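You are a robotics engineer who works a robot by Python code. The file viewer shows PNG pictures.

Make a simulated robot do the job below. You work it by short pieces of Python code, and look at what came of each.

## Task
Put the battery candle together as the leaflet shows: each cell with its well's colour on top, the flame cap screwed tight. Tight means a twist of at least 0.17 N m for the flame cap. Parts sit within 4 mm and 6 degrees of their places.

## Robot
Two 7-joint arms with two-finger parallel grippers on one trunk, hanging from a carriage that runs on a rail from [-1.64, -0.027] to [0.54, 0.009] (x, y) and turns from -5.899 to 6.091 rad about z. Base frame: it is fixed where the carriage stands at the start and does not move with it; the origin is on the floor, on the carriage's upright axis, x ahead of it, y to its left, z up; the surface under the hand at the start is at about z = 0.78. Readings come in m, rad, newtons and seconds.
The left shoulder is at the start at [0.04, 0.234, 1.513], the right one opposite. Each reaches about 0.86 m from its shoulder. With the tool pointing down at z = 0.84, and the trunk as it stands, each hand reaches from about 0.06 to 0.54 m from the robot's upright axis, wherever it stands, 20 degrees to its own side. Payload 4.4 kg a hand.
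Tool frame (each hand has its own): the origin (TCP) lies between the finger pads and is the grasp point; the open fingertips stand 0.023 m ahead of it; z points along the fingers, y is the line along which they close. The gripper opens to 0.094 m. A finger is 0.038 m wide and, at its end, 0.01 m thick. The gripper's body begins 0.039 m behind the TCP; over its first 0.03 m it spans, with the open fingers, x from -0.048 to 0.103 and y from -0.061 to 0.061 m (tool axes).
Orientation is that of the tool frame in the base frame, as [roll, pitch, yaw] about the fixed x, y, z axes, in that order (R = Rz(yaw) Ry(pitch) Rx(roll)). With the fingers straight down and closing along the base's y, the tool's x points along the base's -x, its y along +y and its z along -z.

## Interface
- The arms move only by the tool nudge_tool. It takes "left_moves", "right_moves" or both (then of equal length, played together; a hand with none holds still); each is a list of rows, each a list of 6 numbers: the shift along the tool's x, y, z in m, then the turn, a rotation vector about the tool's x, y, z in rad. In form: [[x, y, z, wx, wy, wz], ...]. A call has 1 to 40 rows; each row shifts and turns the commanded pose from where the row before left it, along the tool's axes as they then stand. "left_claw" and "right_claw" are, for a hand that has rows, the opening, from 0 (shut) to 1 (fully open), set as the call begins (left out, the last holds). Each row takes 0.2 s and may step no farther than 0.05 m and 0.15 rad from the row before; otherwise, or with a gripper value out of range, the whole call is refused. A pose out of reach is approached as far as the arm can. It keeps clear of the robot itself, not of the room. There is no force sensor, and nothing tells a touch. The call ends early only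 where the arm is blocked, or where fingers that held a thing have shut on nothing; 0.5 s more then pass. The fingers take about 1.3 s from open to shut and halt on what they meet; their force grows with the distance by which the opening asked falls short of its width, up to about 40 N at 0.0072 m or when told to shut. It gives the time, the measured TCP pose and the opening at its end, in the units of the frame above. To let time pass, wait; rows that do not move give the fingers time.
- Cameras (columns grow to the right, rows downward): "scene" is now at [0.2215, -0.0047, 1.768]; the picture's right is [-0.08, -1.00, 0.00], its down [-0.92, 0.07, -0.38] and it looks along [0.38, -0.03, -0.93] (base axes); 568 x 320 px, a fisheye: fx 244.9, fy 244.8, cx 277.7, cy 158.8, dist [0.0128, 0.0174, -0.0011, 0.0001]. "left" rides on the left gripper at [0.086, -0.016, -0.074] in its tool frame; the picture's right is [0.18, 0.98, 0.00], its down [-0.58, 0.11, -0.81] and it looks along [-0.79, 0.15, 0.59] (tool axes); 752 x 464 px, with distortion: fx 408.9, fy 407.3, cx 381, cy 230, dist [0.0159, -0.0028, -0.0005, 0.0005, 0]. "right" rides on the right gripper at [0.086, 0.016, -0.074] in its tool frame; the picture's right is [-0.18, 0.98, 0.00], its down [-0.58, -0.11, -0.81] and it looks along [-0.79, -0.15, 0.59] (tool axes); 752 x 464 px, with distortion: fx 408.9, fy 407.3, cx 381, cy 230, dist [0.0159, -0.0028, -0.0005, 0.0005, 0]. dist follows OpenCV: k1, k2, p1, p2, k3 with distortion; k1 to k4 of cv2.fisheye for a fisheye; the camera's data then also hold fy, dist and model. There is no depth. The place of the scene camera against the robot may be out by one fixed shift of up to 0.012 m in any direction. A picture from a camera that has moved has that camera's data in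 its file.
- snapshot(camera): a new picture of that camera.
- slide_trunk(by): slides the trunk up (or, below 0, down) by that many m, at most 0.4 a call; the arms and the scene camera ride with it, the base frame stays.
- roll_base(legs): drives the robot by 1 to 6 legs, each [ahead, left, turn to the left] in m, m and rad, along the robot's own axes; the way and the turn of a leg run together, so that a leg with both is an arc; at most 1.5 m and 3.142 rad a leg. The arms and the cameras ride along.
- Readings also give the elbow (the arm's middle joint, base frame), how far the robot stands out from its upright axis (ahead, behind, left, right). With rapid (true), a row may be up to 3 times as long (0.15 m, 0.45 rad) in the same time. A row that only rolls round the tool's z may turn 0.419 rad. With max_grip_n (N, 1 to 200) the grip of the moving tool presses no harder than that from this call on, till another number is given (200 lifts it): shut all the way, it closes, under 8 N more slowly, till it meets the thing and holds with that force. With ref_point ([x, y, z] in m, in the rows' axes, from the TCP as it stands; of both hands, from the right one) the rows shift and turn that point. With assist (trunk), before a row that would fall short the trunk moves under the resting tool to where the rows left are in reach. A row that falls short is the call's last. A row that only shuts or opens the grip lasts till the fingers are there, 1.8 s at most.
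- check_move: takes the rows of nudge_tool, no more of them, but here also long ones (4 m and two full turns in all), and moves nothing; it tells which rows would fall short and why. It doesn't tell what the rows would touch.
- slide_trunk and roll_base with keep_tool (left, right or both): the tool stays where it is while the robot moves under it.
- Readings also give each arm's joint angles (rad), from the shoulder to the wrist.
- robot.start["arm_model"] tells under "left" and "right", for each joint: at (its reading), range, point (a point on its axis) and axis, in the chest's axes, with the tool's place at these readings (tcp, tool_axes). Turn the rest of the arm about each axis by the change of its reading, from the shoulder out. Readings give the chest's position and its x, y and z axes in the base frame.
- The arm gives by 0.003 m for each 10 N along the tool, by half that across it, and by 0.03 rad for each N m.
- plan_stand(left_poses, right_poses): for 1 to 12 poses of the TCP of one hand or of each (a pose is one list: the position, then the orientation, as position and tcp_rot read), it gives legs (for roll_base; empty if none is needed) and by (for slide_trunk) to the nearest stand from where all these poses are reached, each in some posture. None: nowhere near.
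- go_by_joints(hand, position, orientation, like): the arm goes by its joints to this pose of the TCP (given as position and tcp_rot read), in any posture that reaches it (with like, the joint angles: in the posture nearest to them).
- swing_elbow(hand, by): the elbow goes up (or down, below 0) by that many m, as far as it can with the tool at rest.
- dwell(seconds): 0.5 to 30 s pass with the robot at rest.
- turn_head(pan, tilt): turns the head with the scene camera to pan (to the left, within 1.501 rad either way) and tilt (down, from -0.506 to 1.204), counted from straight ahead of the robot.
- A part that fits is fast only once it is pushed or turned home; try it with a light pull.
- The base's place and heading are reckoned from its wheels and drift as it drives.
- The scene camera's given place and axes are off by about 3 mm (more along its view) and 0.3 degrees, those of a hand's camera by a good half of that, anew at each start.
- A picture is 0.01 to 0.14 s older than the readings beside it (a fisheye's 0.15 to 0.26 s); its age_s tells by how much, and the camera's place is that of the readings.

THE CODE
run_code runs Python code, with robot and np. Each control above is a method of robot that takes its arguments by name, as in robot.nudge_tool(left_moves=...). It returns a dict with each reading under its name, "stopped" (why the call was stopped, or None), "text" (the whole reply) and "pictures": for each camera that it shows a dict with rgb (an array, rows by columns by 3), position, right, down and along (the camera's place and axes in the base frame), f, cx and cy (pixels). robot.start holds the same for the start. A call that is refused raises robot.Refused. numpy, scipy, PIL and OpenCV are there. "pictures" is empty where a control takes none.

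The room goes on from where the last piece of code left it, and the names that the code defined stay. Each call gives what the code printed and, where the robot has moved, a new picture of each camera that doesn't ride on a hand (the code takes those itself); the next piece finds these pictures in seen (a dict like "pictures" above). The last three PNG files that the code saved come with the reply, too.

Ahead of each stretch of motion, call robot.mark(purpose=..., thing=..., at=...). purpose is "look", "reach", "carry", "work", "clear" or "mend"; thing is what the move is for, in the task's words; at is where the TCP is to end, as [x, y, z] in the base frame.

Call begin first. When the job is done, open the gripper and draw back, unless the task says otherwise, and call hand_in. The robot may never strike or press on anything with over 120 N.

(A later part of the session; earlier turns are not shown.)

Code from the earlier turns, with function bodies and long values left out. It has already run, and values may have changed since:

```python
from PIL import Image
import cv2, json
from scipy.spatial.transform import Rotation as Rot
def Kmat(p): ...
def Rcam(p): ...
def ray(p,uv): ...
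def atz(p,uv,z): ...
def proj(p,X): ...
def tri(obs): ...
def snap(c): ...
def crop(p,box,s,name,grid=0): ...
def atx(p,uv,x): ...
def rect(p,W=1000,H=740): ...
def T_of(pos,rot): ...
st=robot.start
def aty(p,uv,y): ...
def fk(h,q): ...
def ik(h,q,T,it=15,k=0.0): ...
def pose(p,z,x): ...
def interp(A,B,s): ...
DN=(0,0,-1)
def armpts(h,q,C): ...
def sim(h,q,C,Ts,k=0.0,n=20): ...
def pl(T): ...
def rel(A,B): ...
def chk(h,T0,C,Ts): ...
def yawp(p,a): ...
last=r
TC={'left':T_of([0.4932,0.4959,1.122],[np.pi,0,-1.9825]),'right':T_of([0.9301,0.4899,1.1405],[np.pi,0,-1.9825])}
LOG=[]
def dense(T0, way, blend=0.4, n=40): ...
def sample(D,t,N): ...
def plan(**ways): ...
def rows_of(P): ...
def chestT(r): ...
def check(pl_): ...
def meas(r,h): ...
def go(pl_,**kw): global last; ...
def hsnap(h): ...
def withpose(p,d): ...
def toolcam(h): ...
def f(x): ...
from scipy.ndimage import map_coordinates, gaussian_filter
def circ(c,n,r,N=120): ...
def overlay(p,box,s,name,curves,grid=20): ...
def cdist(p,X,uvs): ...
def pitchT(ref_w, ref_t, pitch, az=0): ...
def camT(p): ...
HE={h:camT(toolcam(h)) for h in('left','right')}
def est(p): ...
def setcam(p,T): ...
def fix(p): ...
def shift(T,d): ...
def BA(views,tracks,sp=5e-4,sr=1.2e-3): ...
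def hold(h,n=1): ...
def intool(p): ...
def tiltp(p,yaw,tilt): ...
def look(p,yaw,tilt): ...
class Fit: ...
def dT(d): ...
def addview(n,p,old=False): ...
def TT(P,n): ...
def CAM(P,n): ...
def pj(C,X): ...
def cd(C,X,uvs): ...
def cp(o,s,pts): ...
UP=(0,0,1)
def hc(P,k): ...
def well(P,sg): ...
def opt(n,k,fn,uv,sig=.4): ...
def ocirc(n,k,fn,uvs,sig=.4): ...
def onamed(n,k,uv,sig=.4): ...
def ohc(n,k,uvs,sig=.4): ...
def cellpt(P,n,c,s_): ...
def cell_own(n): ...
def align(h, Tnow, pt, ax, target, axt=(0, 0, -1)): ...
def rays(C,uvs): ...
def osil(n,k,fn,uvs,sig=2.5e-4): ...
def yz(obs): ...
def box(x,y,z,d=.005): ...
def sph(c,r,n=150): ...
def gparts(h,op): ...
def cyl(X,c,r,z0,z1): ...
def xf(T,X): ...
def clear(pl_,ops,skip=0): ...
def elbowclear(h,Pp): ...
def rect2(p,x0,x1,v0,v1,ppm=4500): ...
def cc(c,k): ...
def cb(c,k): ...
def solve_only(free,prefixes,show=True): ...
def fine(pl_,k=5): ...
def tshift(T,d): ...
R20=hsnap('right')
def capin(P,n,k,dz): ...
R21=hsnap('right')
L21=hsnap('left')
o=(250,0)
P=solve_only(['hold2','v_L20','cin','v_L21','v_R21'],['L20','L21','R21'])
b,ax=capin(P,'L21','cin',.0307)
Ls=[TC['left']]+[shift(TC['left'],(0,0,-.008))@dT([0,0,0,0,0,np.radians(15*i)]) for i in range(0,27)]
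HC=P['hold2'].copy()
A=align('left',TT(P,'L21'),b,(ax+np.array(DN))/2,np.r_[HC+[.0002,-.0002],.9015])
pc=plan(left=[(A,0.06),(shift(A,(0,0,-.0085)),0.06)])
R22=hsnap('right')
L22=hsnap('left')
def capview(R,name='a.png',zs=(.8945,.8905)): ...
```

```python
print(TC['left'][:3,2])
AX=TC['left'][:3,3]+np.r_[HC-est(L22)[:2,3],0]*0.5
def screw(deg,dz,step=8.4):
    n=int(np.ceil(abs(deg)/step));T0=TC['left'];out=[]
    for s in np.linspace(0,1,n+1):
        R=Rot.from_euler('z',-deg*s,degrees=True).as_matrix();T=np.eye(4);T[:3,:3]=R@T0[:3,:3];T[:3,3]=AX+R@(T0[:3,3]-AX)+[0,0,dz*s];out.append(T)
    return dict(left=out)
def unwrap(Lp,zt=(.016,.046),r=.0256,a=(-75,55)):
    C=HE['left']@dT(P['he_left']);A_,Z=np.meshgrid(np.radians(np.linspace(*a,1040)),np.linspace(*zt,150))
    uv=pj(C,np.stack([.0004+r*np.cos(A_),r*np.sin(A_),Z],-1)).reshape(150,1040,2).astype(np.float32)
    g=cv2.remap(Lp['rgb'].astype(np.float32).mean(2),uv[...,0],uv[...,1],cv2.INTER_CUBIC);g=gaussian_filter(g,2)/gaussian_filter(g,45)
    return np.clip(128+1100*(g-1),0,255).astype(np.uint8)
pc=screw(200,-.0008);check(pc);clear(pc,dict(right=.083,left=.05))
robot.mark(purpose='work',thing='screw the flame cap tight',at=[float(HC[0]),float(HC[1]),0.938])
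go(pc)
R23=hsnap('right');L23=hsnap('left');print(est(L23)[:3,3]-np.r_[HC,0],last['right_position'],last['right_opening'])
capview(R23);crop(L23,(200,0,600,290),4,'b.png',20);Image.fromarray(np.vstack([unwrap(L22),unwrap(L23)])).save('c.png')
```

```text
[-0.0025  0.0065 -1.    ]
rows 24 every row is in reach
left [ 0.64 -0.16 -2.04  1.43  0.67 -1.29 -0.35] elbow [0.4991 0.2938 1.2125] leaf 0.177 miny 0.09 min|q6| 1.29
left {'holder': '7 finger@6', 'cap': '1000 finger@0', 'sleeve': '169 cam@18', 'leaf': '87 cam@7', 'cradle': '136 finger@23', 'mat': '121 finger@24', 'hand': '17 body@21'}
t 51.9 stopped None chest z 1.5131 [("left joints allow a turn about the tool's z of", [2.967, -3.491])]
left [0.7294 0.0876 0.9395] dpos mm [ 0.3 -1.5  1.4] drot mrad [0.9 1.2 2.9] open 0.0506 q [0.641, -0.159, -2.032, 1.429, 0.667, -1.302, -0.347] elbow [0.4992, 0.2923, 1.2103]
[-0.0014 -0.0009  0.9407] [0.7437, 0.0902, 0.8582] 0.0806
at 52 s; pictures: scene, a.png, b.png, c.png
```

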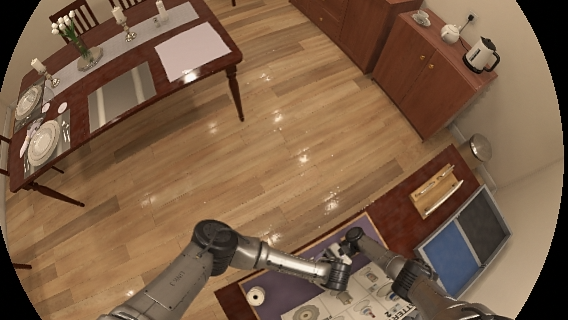

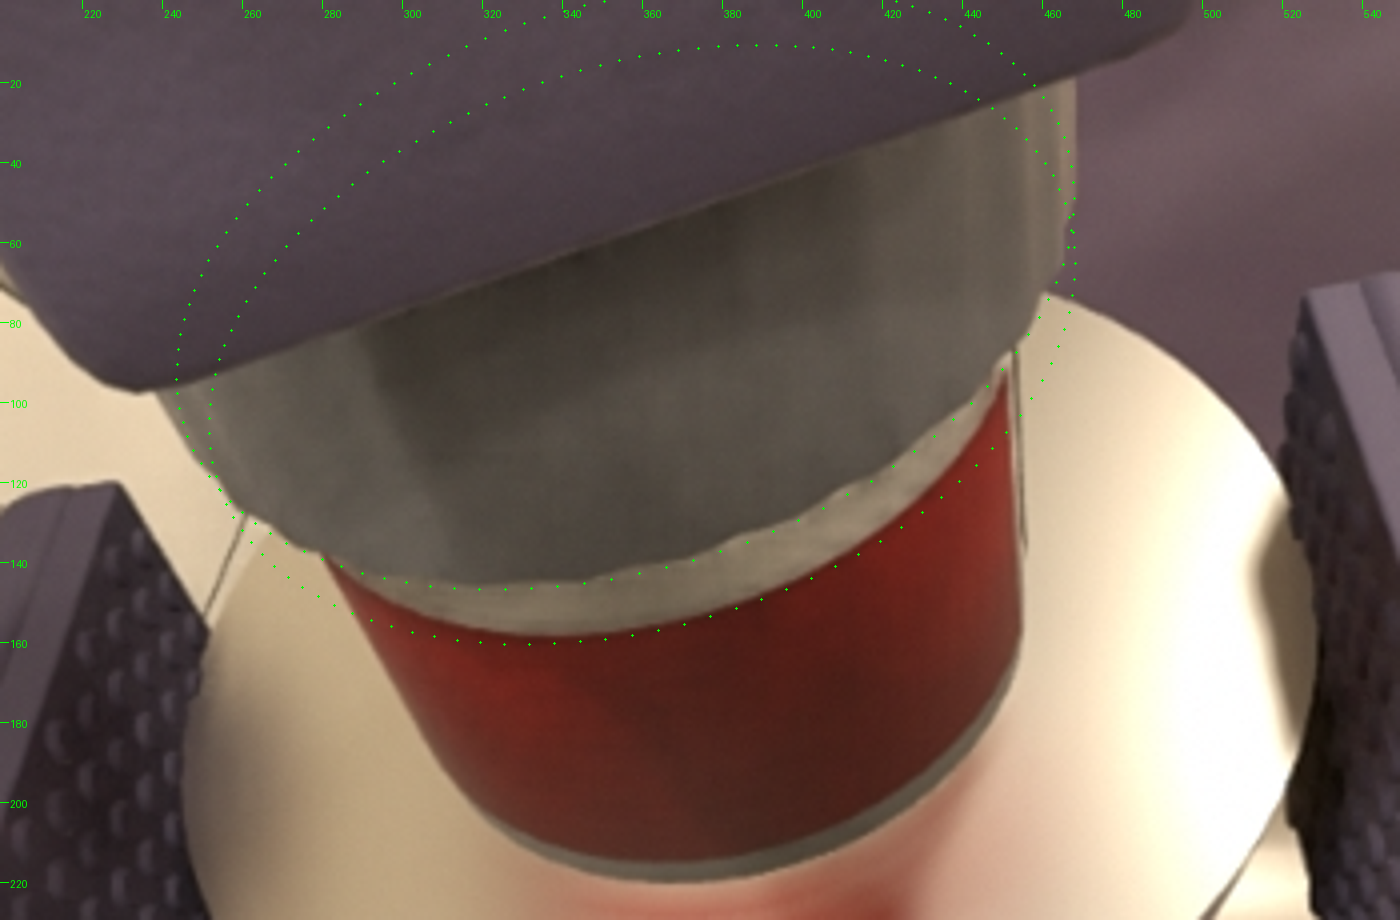

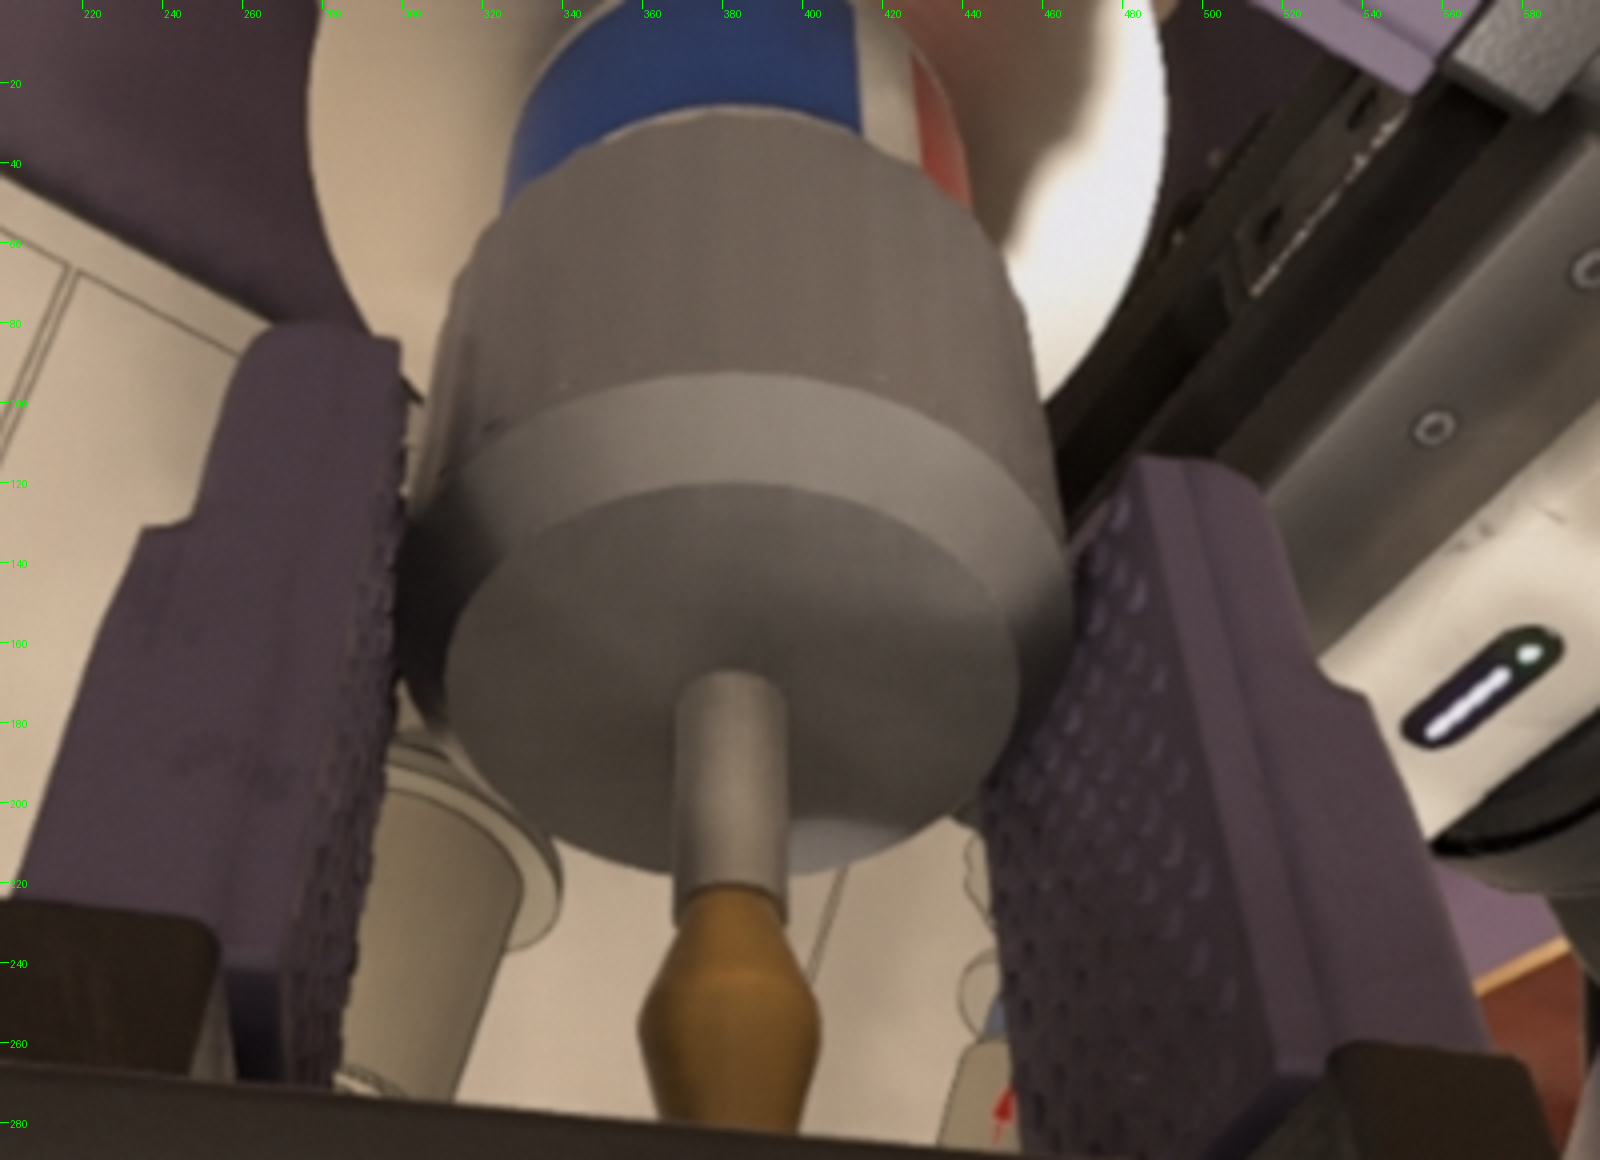

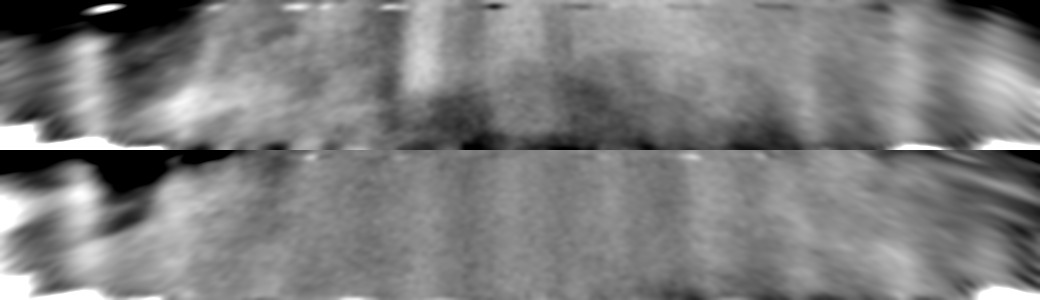

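```python
def edgez(Rp,ang=(-35,60)):
    # height and rib phase of the cap's lower edge, seen by the right camera; and the band's edge as a reference
    C=CAM(P,'R21');a=np.radians(np.linspace(*ang,190));z=np.linspace(.899,.885,281);A_,Z=np.meshgrid(a,z)
    uv=pj(C,np.stack([HC[0]+.0256*np.cos(A_),HC[1]+.0256*np.sin(A_),Z],-1)).reshape(281,190,2).astype(np.float32)
    return cv2.remap(Rp['rgb'],uv[...,0],uv[...,1],cv2.INTER_CUBIC)
def ribs(Lp):
    C=HE['left']@dT(P['he_left']);A_,Z=np.meshgrid(np.radians(np.linspace(-80,60,1120)),np.linspace(.040,.053,130))
    uv=pj(C,np.stack([.0007+.0256*np.cos(A_),.0256*np.sin(A_),Z],-1)).reshape(130,1120,2).astype(np.float32)
    g=cv2.remap(Lp['rgb'],uv[...,0],uv[...,1],cv2.INTER_CUBIC).copy();g[::3,::96]=(0,255,0);return g
pc=screw(145,-.0013);check(pc);clear(pc,dict(right=.083,left=.05))
go(pc)
R24=hsnap('right');L24=hsnap('left');print(est(L24)[:3,3]-np.r_[HC,0],last['right_position'],last['right_opening'])
capview(R24);crop(L24,(200,0,600,290),4,'b.png',20);Image.fromarray(np.vstack([ribs(x) for x in(L22,L23,L24)])).save('c.png')
```

```text
rows 18 every row is in reach
left [ 0.95 -0.4  -2.47  1.42  0.99 -0.98 -2.55] elbow [0.5918 0.3099 1.297 ] leaf 0.176 miny 0.30 min|q6| 0.98
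left {'holder': '7 finger@3', 'cap': '1000 finger@0', 'sleeve': '180 finger@7', 'leaf': '97 finger@18', 'cradle': '135 finger@6', 'mat': '120 finger@18', 'hand': '16 body@4'}
t 56.9 stopped None chest z 1.5128 [("left joints allow a turn about the tool's z of", [0.349, -4.189])]
left [0.7295 0.0897 0.9395] dpos mm [0.6 0.4 2.7] drot mrad [2.8 1.4 0.6] open 0.0506 q [0.763, -0.237, -2.197, 1.426, 0.785, -1.206, -2.745] elbow [0.5346, 0.3075, 1.2398]
[-0.0012 -0.0001  0.9397] [0.7438, 0.0902, 0.8582] 0.0806
at 57 s; pictures: scene, a.png, b.png, c.png
```

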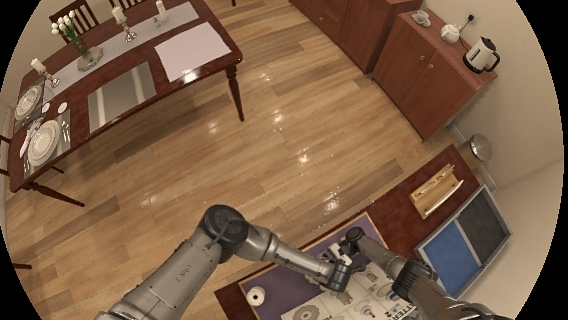

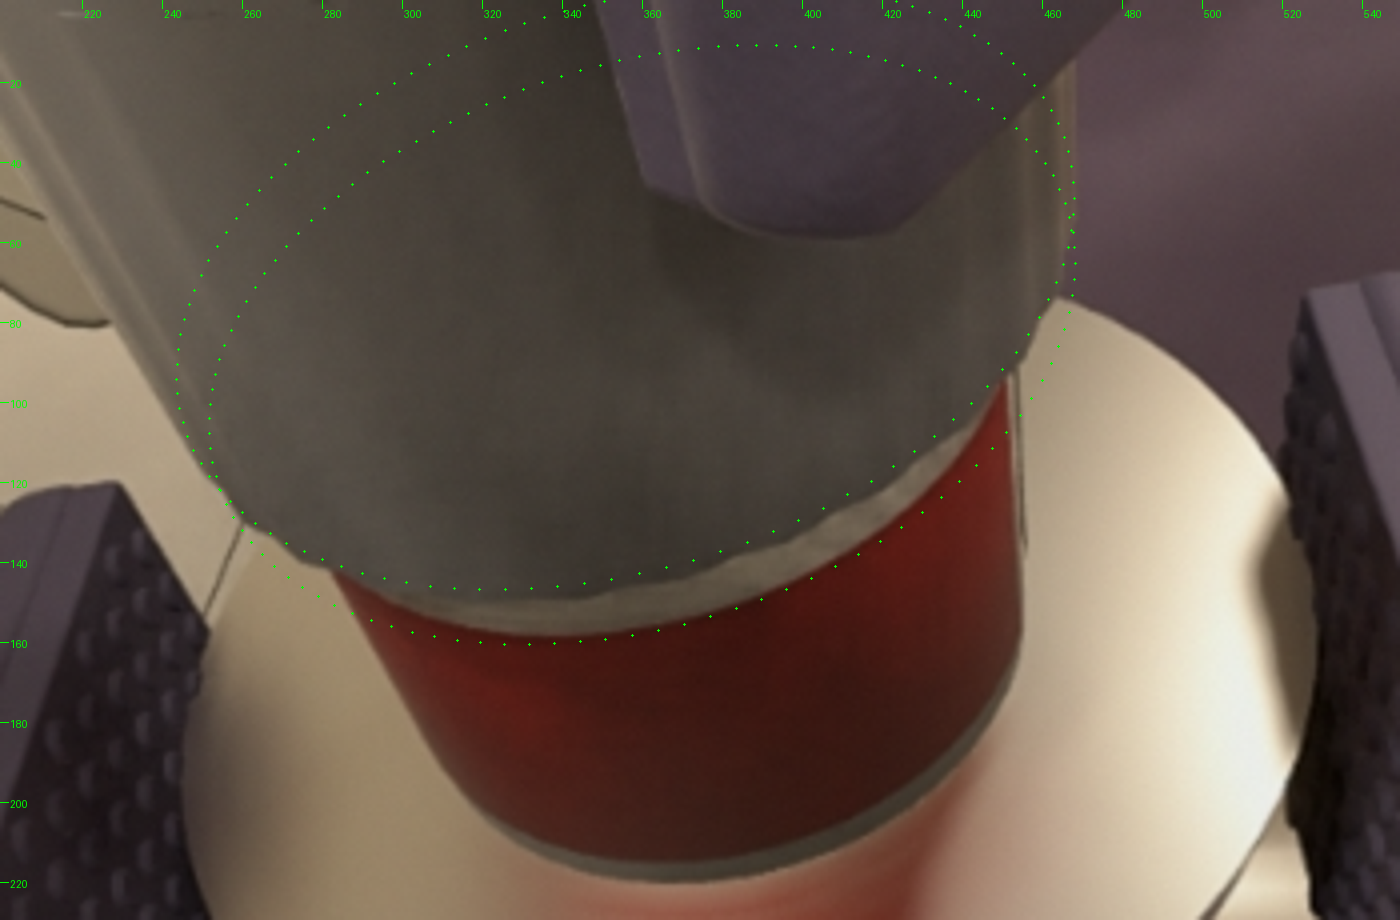

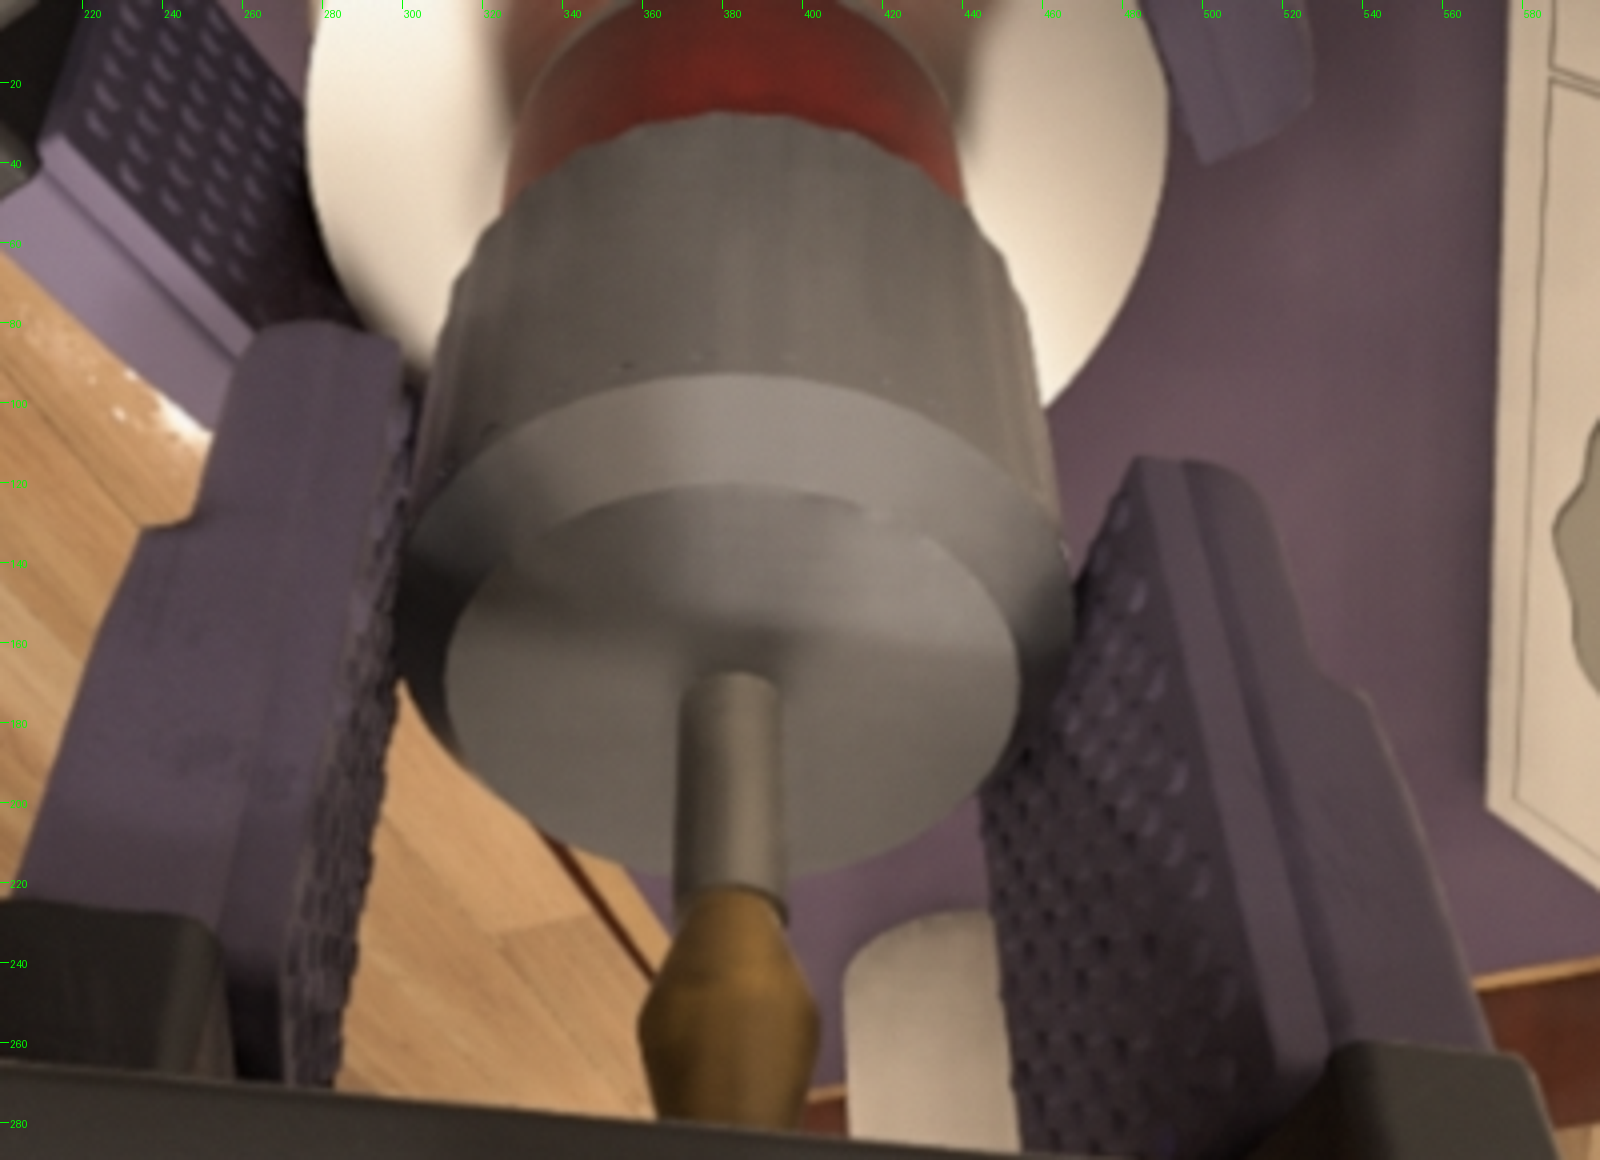

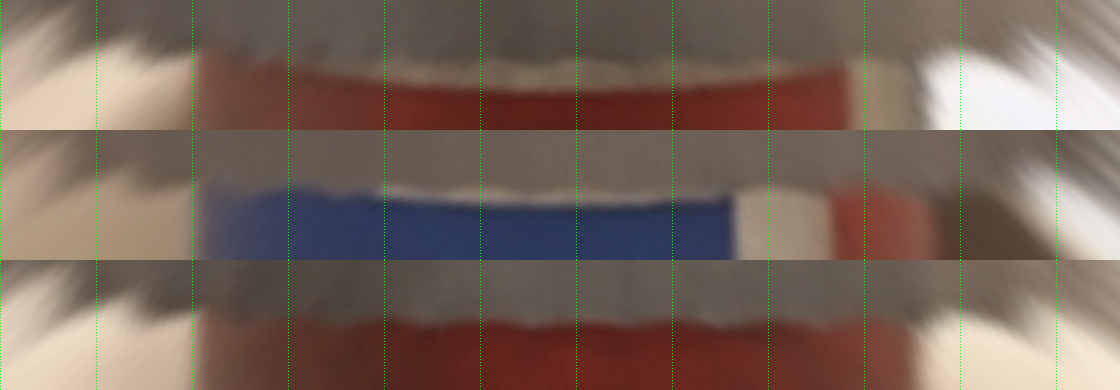

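```python
T1=shift(TC['left'],(0,0,.003));T1[:3,:3]=Rot.from_rotvec(np.cross(est(L24)[:3,2],DN)).as_matrix()@T1[:3,:3];print(T1[:3,2],est(L24)[:3,2])
for up_ in (0,.002):
    Ls=[TC['left']]+[shift(T1,(0,0,up_))@dT([0,0,0,0,0,-np.radians(20*i)]) for i in range(0,19)]
    print(robot.check_move(left_moves=rows_of(Ls))['text'])
```

```text
[ 0.0028 -0.0037 -1.    ] [-0.0069  0.0093 -0.9999]
every row is in reach
every row is in reach
at 57 s; pictures: scene
```

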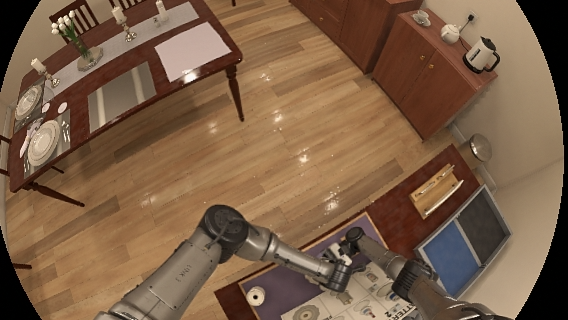

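```python
def roll_rows(h,deg,step=23.5):
    global last
    n=int(np.ceil(abs(deg)/step));w=float(np.radians(deg)/n)
    return [[0,0,0,0,0,w]]*n
def go_rows(h,rows,**kw):
    global last
    r=robot.nudge_tool(**{h+'_moves':rows},**kw);last=r
    for x in rows: TC[h]=TC[h]@dT(x)
    LOG.append((dict(TC),r));M=meas(r,h)
    print('t',r['time'],r['stopped'],[(k,r[k]) for k in r if k not in st],M[:3,3],'dpos',np.round(1e3*(M[:3,3]-TC[h][:3,3]),1),'drot',np.round(1e3*Rot.from_matrix(M[:3,:3]@TC[h][:3,:3].T).as_rotvec(),1),r[h+'_opening'],r[h+'_joint angles'])
yaw=np.degrees(np.arctan2(TC['left'][1,0],TC['left'][0,0]));T1=yawp((*(HC-[.0002,0]),.939),yaw)
go(hold('left'),left_claw=0.68)
go_rows('left',[rel(TC['left'],T1)]+roll_rows('left',-352))
L25=hsnap('left');R25=hsnap('right');print(est(L25)[:3,3]-np.r_[HC,0])
overlay(setcam(L25,HE['left']@dT(P['he_left'])),(200,0,600,290),4,'b.png',[circ((0,0,.0162),UP,.0256),circ((0,0,.0106),UP,.0211),circ((0,0,.0469),UP,.0256)])
```

```text
t 57.8 stopped None chest z 1.5128 [("left joints allow a turn about the tool's z of", [0.349, -4.189])]
left [0.7297 0.0896 0.9395] dpos mm [0.8 0.3 2.7] drot mrad [ 3.9 -2.7 -0.4] open 0.0637 q [0.763, -0.236, -2.197, 1.428, 0.782, -1.203, -2.744] elbow [0.534, 0.3095, 1.2398]
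t 61.5 None [("left joints allow a turn about the tool's z of", [6.283, 0.0])] [0.7321 0.0892 0.9399] dpos [2.3 0.  0.9] drot [-1.4  2.4  6.2] 0.0637 [-0.108, -0.164, -1.105, 1.419, -0.168, -1.52, 2.438]
[ 0.0027 -0.0002  0.9405]
at 61 s; pictures: scene, b.png
```

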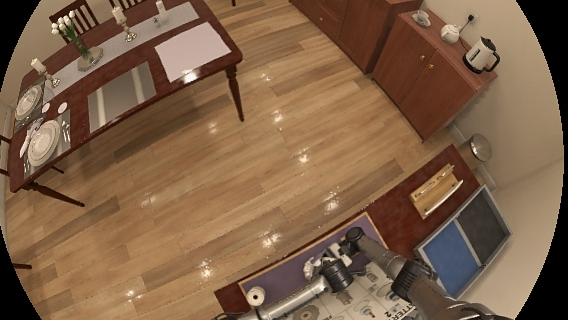

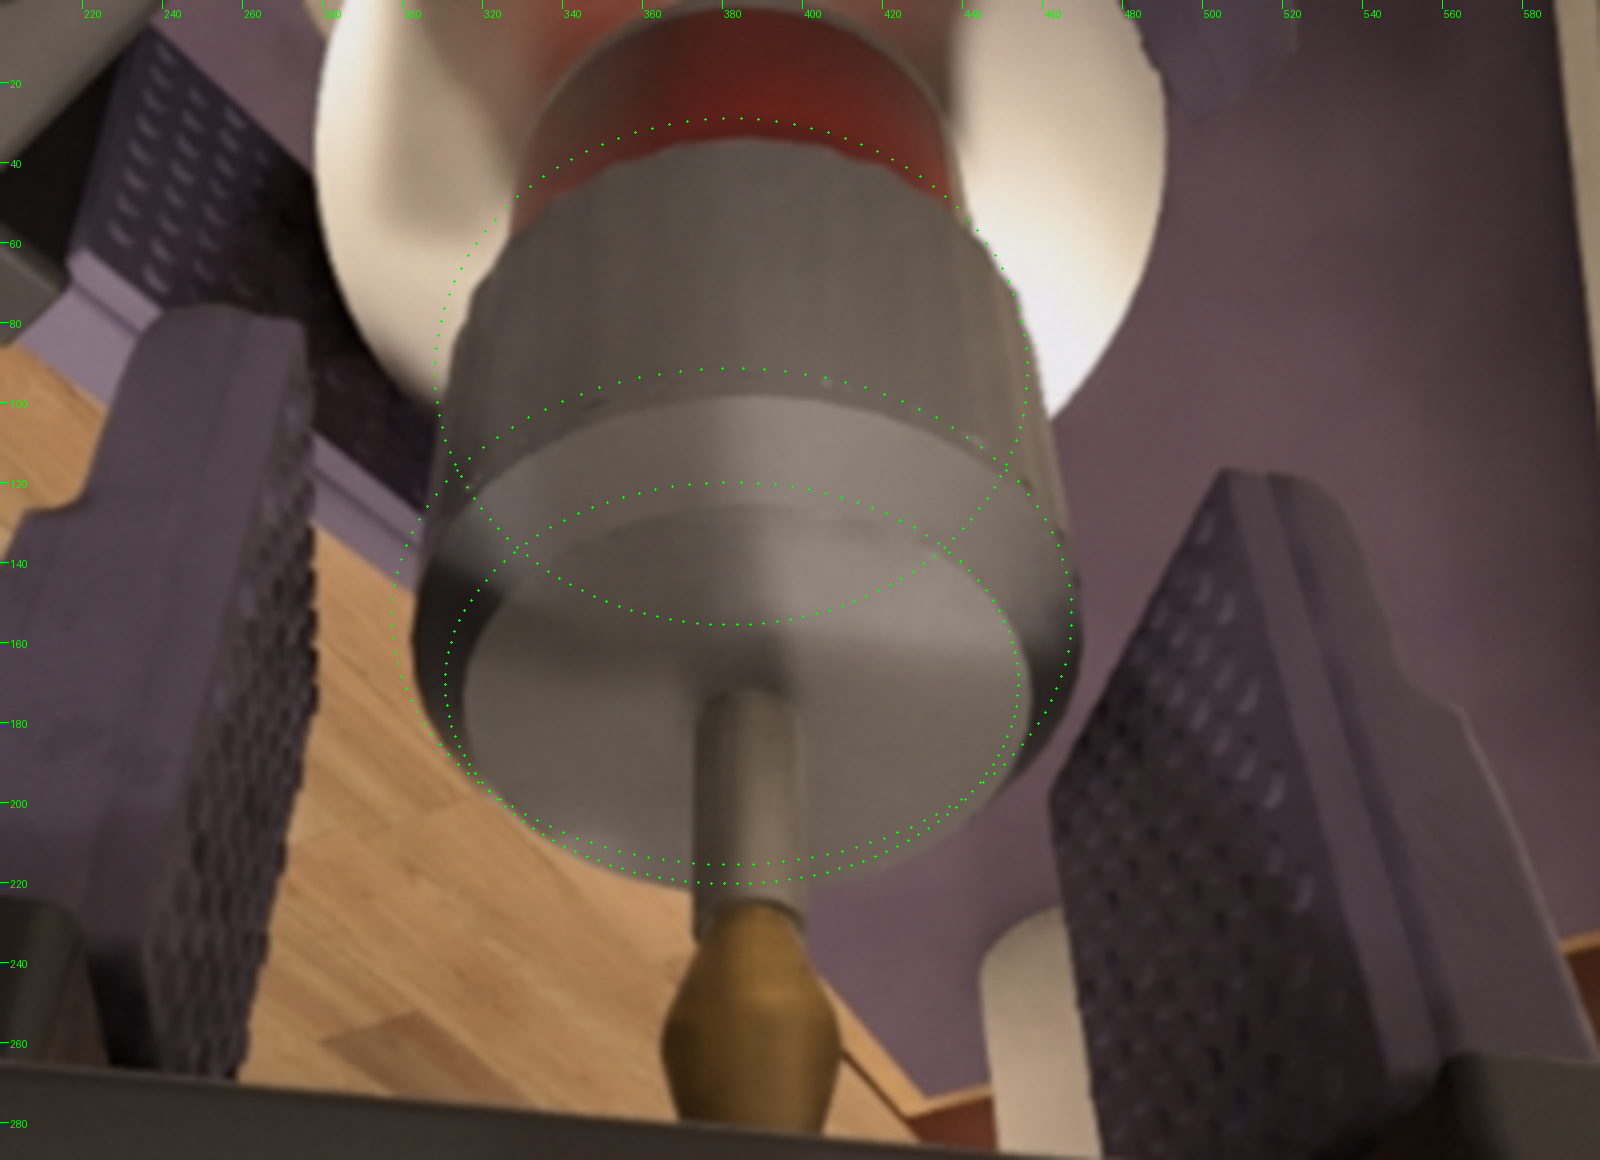

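```python
go(dict(left=[TC['left']]+[shift(TC['left'],(-.0022,.0006,-.001))]*3),left_claw=0.0,max_grip_n=12)
L26=hsnap('left');R26=hsnap('right');print(est(L26)[:3,3]-np.r_[HC,0])
assert 0.049<last['left_opening']<0.0515
AX=np.r_[HC+[-.001,.0002],TC['left'][2,3]]
def screw2(deg,dz,off):
    pc=screw(deg,dz);n=len(pc['left'])-1;d=np.r_[HC+off-pc['left'][-1][:2,3],0]
    return dict(left=[shift(T,d*min(1,2*i/n)) for i,T in enumerate(pc['left'])])
AX=TC['left'][:3,3].copy()
go(screw2(100,-.001,np.array([-.0006,.0002])))
R27=hsnap('right');L27=hsnap('left');print(est(L27)[:3,3]-np.r_[HC,0],last['right_position'],last['right_opening'])
capview(R27);Image.fromarray(np.vstack([ribs(x) for x in(L26,L27)])).save('c.png');Image.fromarray(np.hstack([edgez(x) for x in(R22,R23,R24,R26,R27)])).resize((1425,562)).save('b.png')
```

```text
t 62.6 stopped None chest z 1.5137 [("left joints allow a turn about the tool's z of", [6.283, 0.0])]
left [0.7287 0.0906 0.9382] dpos mm [1.1 0.8 0.2] drot mrad [-1.3  1.   3.2] open 0.0517 q [-0.112, -0.155, -1.105, 1.431, -0.169, -1.522, 2.433] elbow [0.4092, 0.0822, 1.15]
[-0.0015  0.0003  0.9392]
Traceback (most recent call last):
  File "code59", line 4, in <module>
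    assert 0.049<last['left_opening']<0.0515
           ^^^^^^^^^^^^^^^^^^^^^^^^^^^^^^^^^
AssertionError
at 63 s; pictures: scene
```

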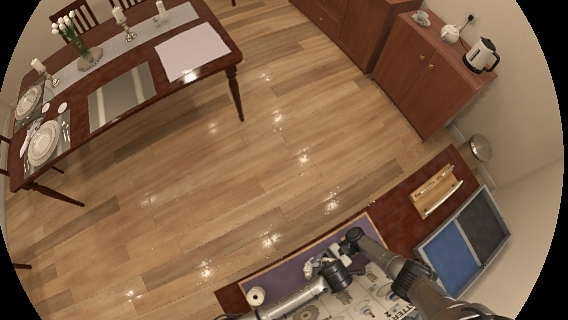

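```python
L26=hsnap('left');R26=hsnap('right')
def screw2(deg,dz,off):
    global AX
    AX=TC['left'][:3,3].copy()
    pc=screw(deg,dz);n=len(pc['left'])-1;d=np.r_[HC+off-pc['left'][-1][:2,3],0]
    return dict(left=[shift(T,d*min(1,2*i/n)) for i,T in enumerate(pc['left'])])
go(screw2(100,-.001,np.array([-.0006,.0002])))
R27=hsnap('right');L27=hsnap('left');print(est(L27)[:3,3]-np.r_[HC,0],last['right_position'],last['right_opening'])
capview(R27);Image.fromarray(np.vstack([ribs(x) for x in(L26,L27)])).save('c.png');Image.fromarray(np.hstack([edgez(x) for x in(R22,R23,R24,R26,R27)])).resize((1425,562)).save('b.png')
```

```text
t 65.5 stopped None chest z 1.5131 [("left joints allow a turn about the tool's z of", [4.712, -1.745])]
left [0.7302 0.0904 0.9388] dpos mm [0.8 1.  1.8] drot mrad [4.7 0.2 4.6] open 0.0498 q [0.276, -0.072, -1.585, 1.422, 0.272, -1.496, 1.141] elbow [0.4307, 0.2057, 1.1554]
[-0.0002  0.0008  0.9391] [0.7438, 0.0902, 0.8582] 0.0806
at 65 s; pictures: scene, a.png, c.png, b.png
```

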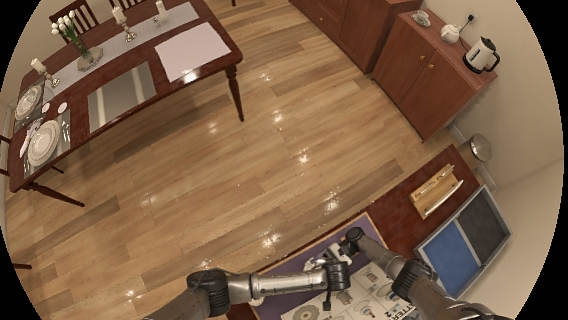

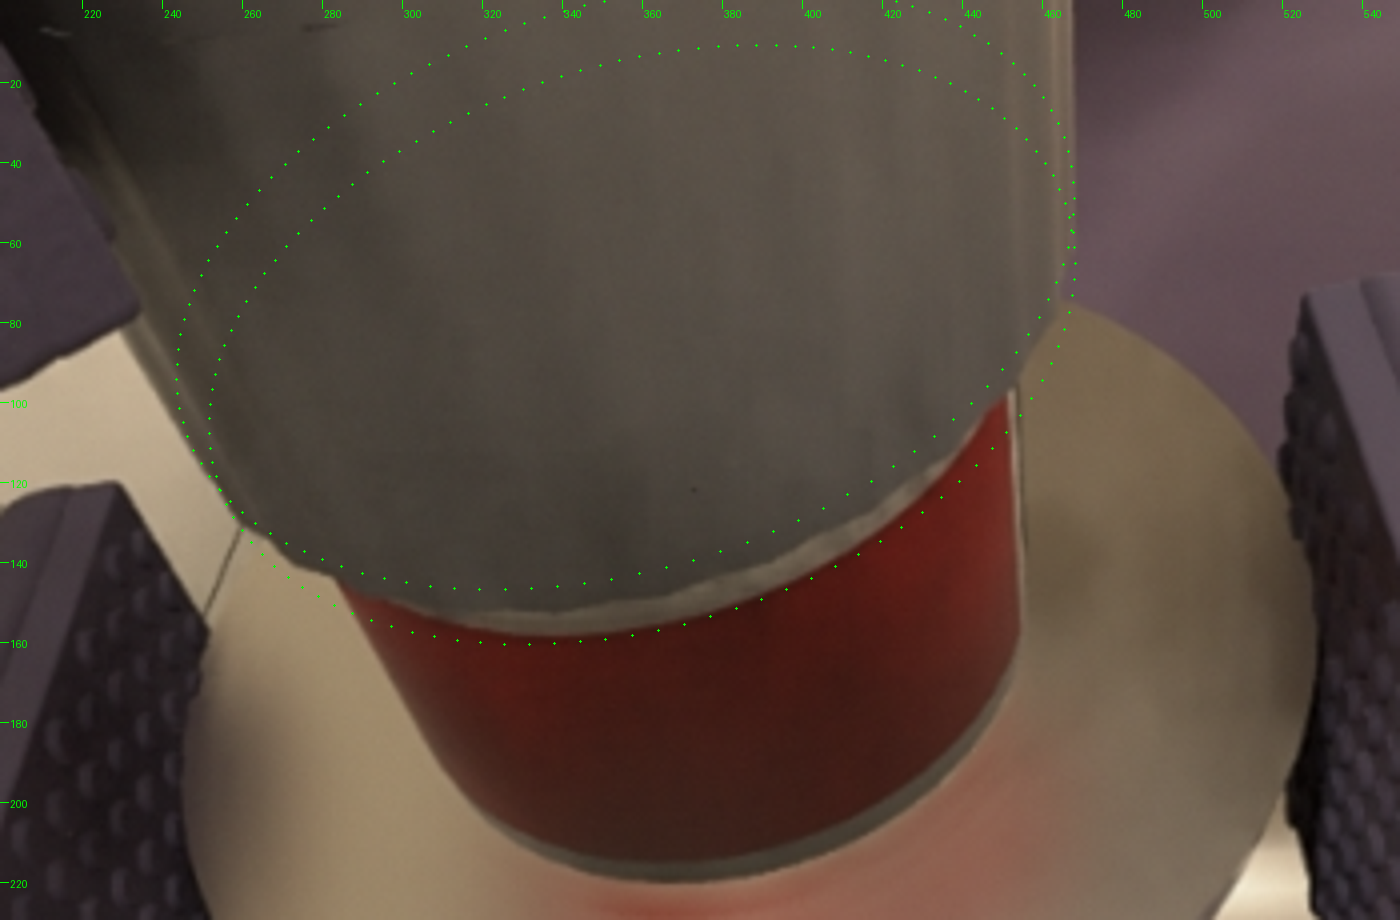

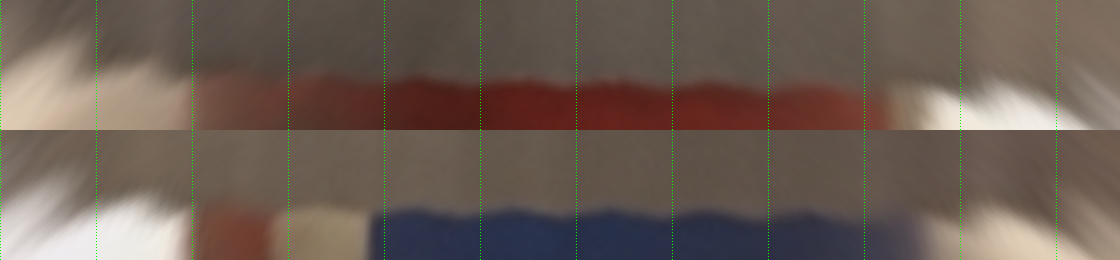

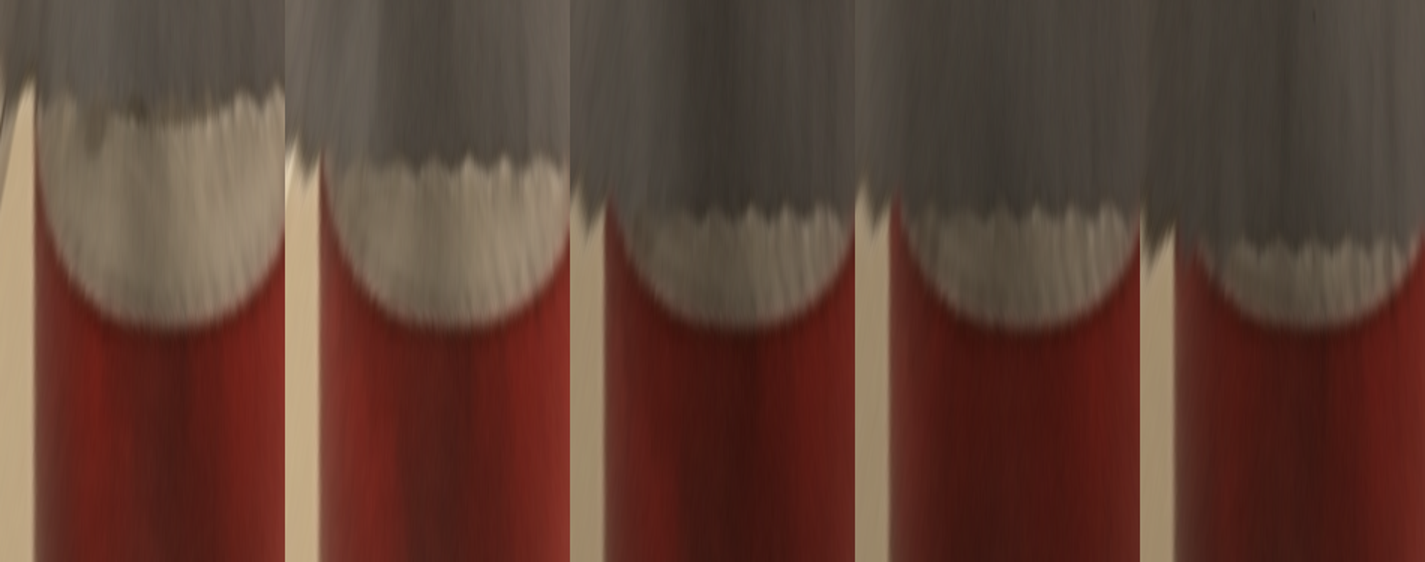

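```python
go(screw2(100,-.0008,np.array([-.0006,0])))
R28=hsnap('right');L28=hsnap('left');print(est(L28)[:3,3]-np.r_[HC,0],last['right_position'],last['right_opening'])
crop(L28,(200,0,600,290),3,'a.png',20);Image.fromarray(np.vstack([ribs(x) for x in(L26,L27,L28)])).save('c.png');Image.fromarray(np.hstack([edgez(x) for x in(R26,R27,R28)])).resize((1425,562)).save('b.png')
```

```text
t 68.2 stopped None chest z 1.5133 [("left joints allow a turn about the tool's z of", [2.967, -3.491])]
left [0.7305 0.0876 0.9382] dpos mm [ 1.1 -1.6  2. ] drot mrad [-3.1 -2.6  6.7] open 0.0498 q [0.634, -0.161, -2.035, 1.421, 0.656, -1.297, -0.222] elbow [0.4998, 0.2919, 1.2099]
[-0.0003 -0.0019  0.9386] [0.7438, 0.0902, 0.8582] 0.0806
at 68 s; pictures: scene, a.png, c.png, b.png
```

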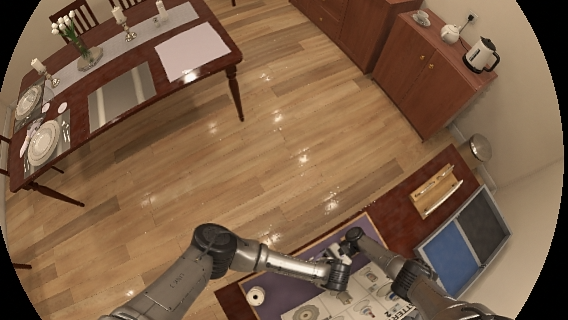

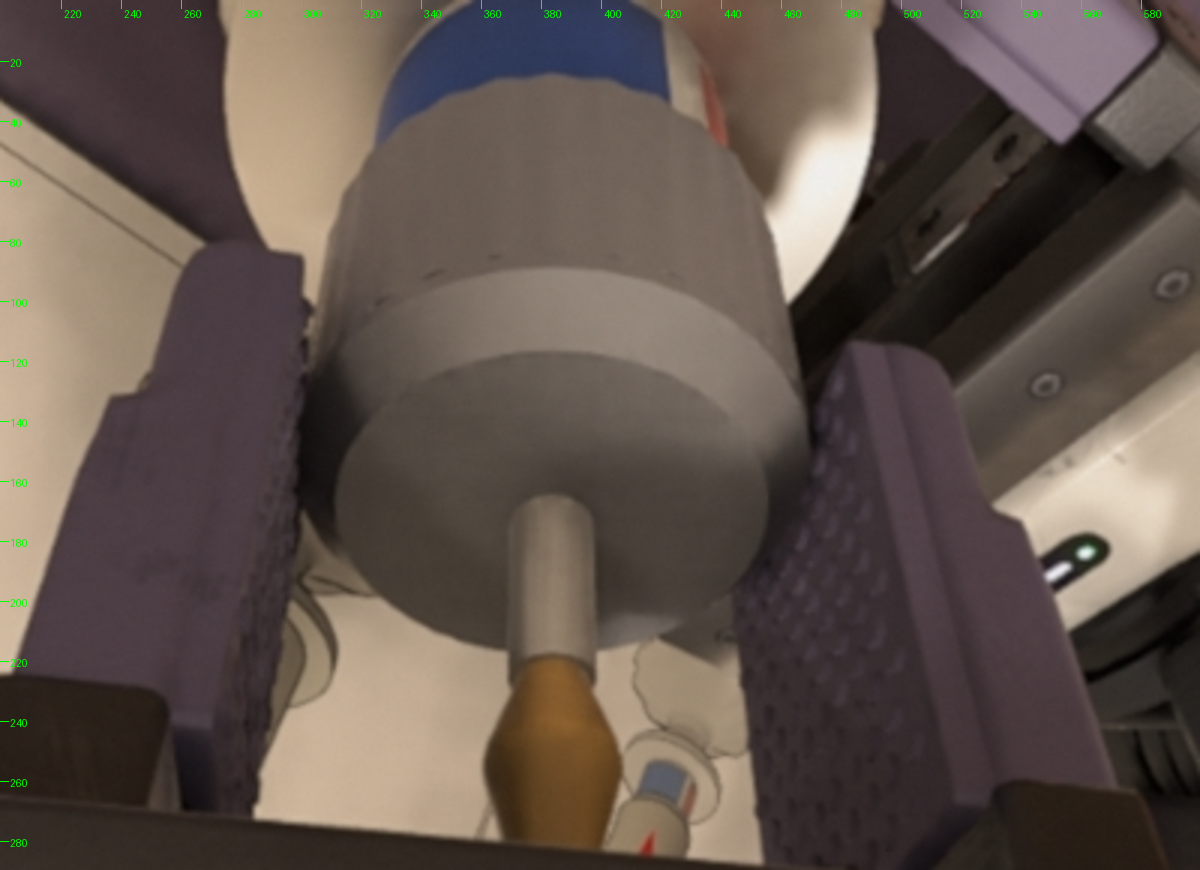

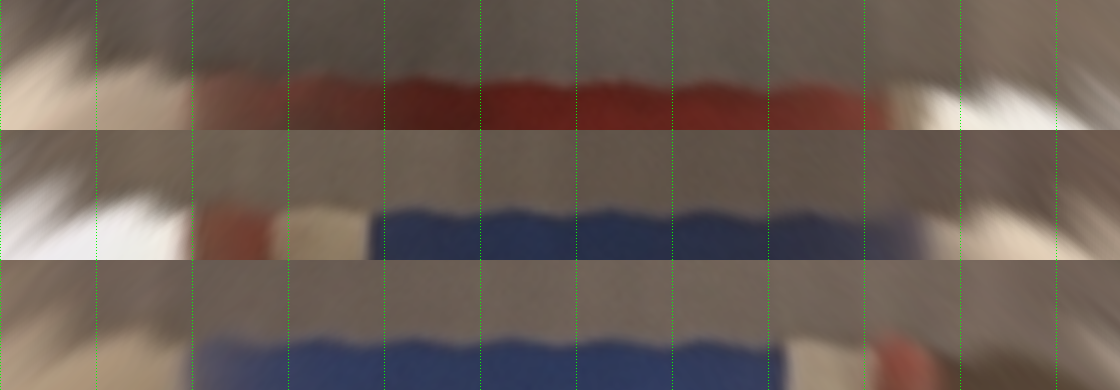

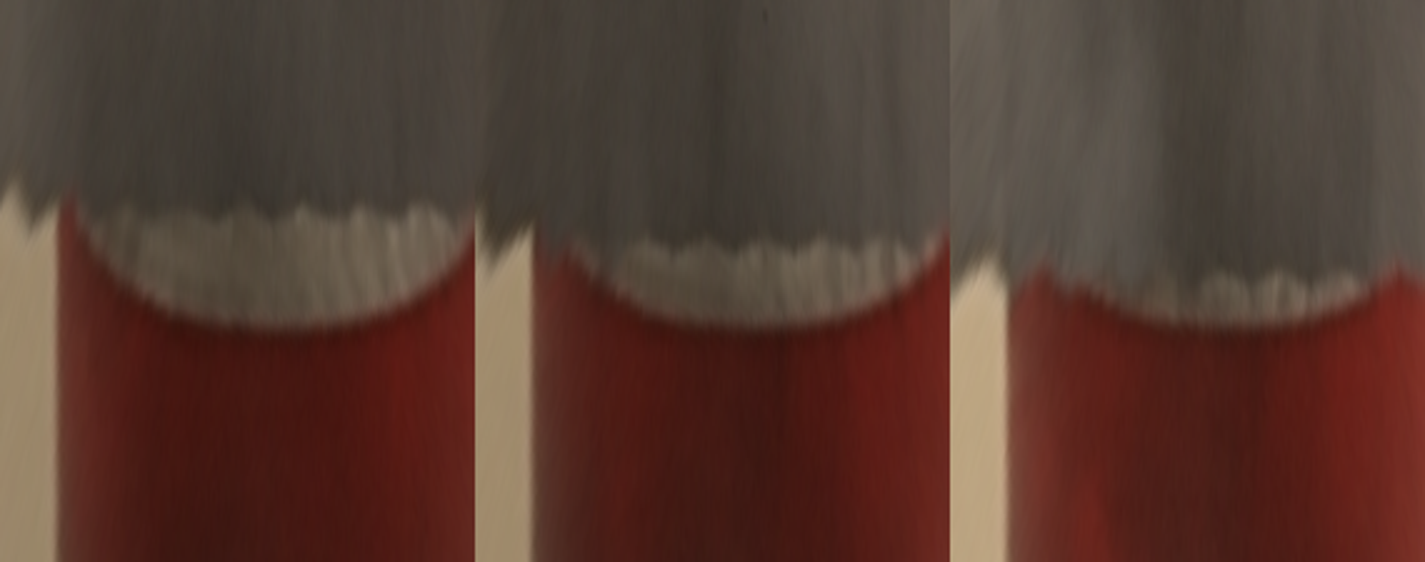

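```python
go(screw2(54,-.0003,np.array([-.0006,0])))
R29=hsnap('right');L29=hsnap('left');print(est(L29)[:3,3]-np.r_[HC,0],last['right_position'],last['right_tcp_rot'],last['right_opening'])
for Lp in(L22,L23,L24,L25,L27,L28,L29): print(1e3*Rot.from_matrix(est(Lp)[:3,:3]@Lp['TC'][:3,:3].T).as_rotvec()[2],end=' ')
crop(L29,(200,0,600,290),3,'a.png',20);Image.fromarray(np.vstack([ribs(x) for x in(L27,L28,L29)])).save('c.png');Image.fromarray(np.hstack([edgez(x) for x in(R27,R28,R29)])).resize((1425,562)).save('b.png')
```

```text
t 70.0 stopped None chest z 1.5132 [("left joints allow a turn about the tool's z of", [2.094, -3.665])]
left [0.7305 0.0867 0.9378] dpos mm [ 1.1 -2.5  1.9] drot mrad [-2.1  0.2  4.2] open 0.0498 q [0.686, -0.187, -2.101, 1.421, 0.71, -1.257, -1.114] elbow [0.5124, 0.2989, 1.2219]
[-0.0005 -0.0015  0.9378] [0.7438, 0.0902, 0.8582] [-3.051, -1.498, -3.059] 0.0806
-0.045848101392893775 3.579087526549433 1.1672908560070927 7.144232707944595 5.057325669313436 6.464330095900211 3.66459869142586
at 70 s; pictures: scene, a.png, c.png, b.png
```

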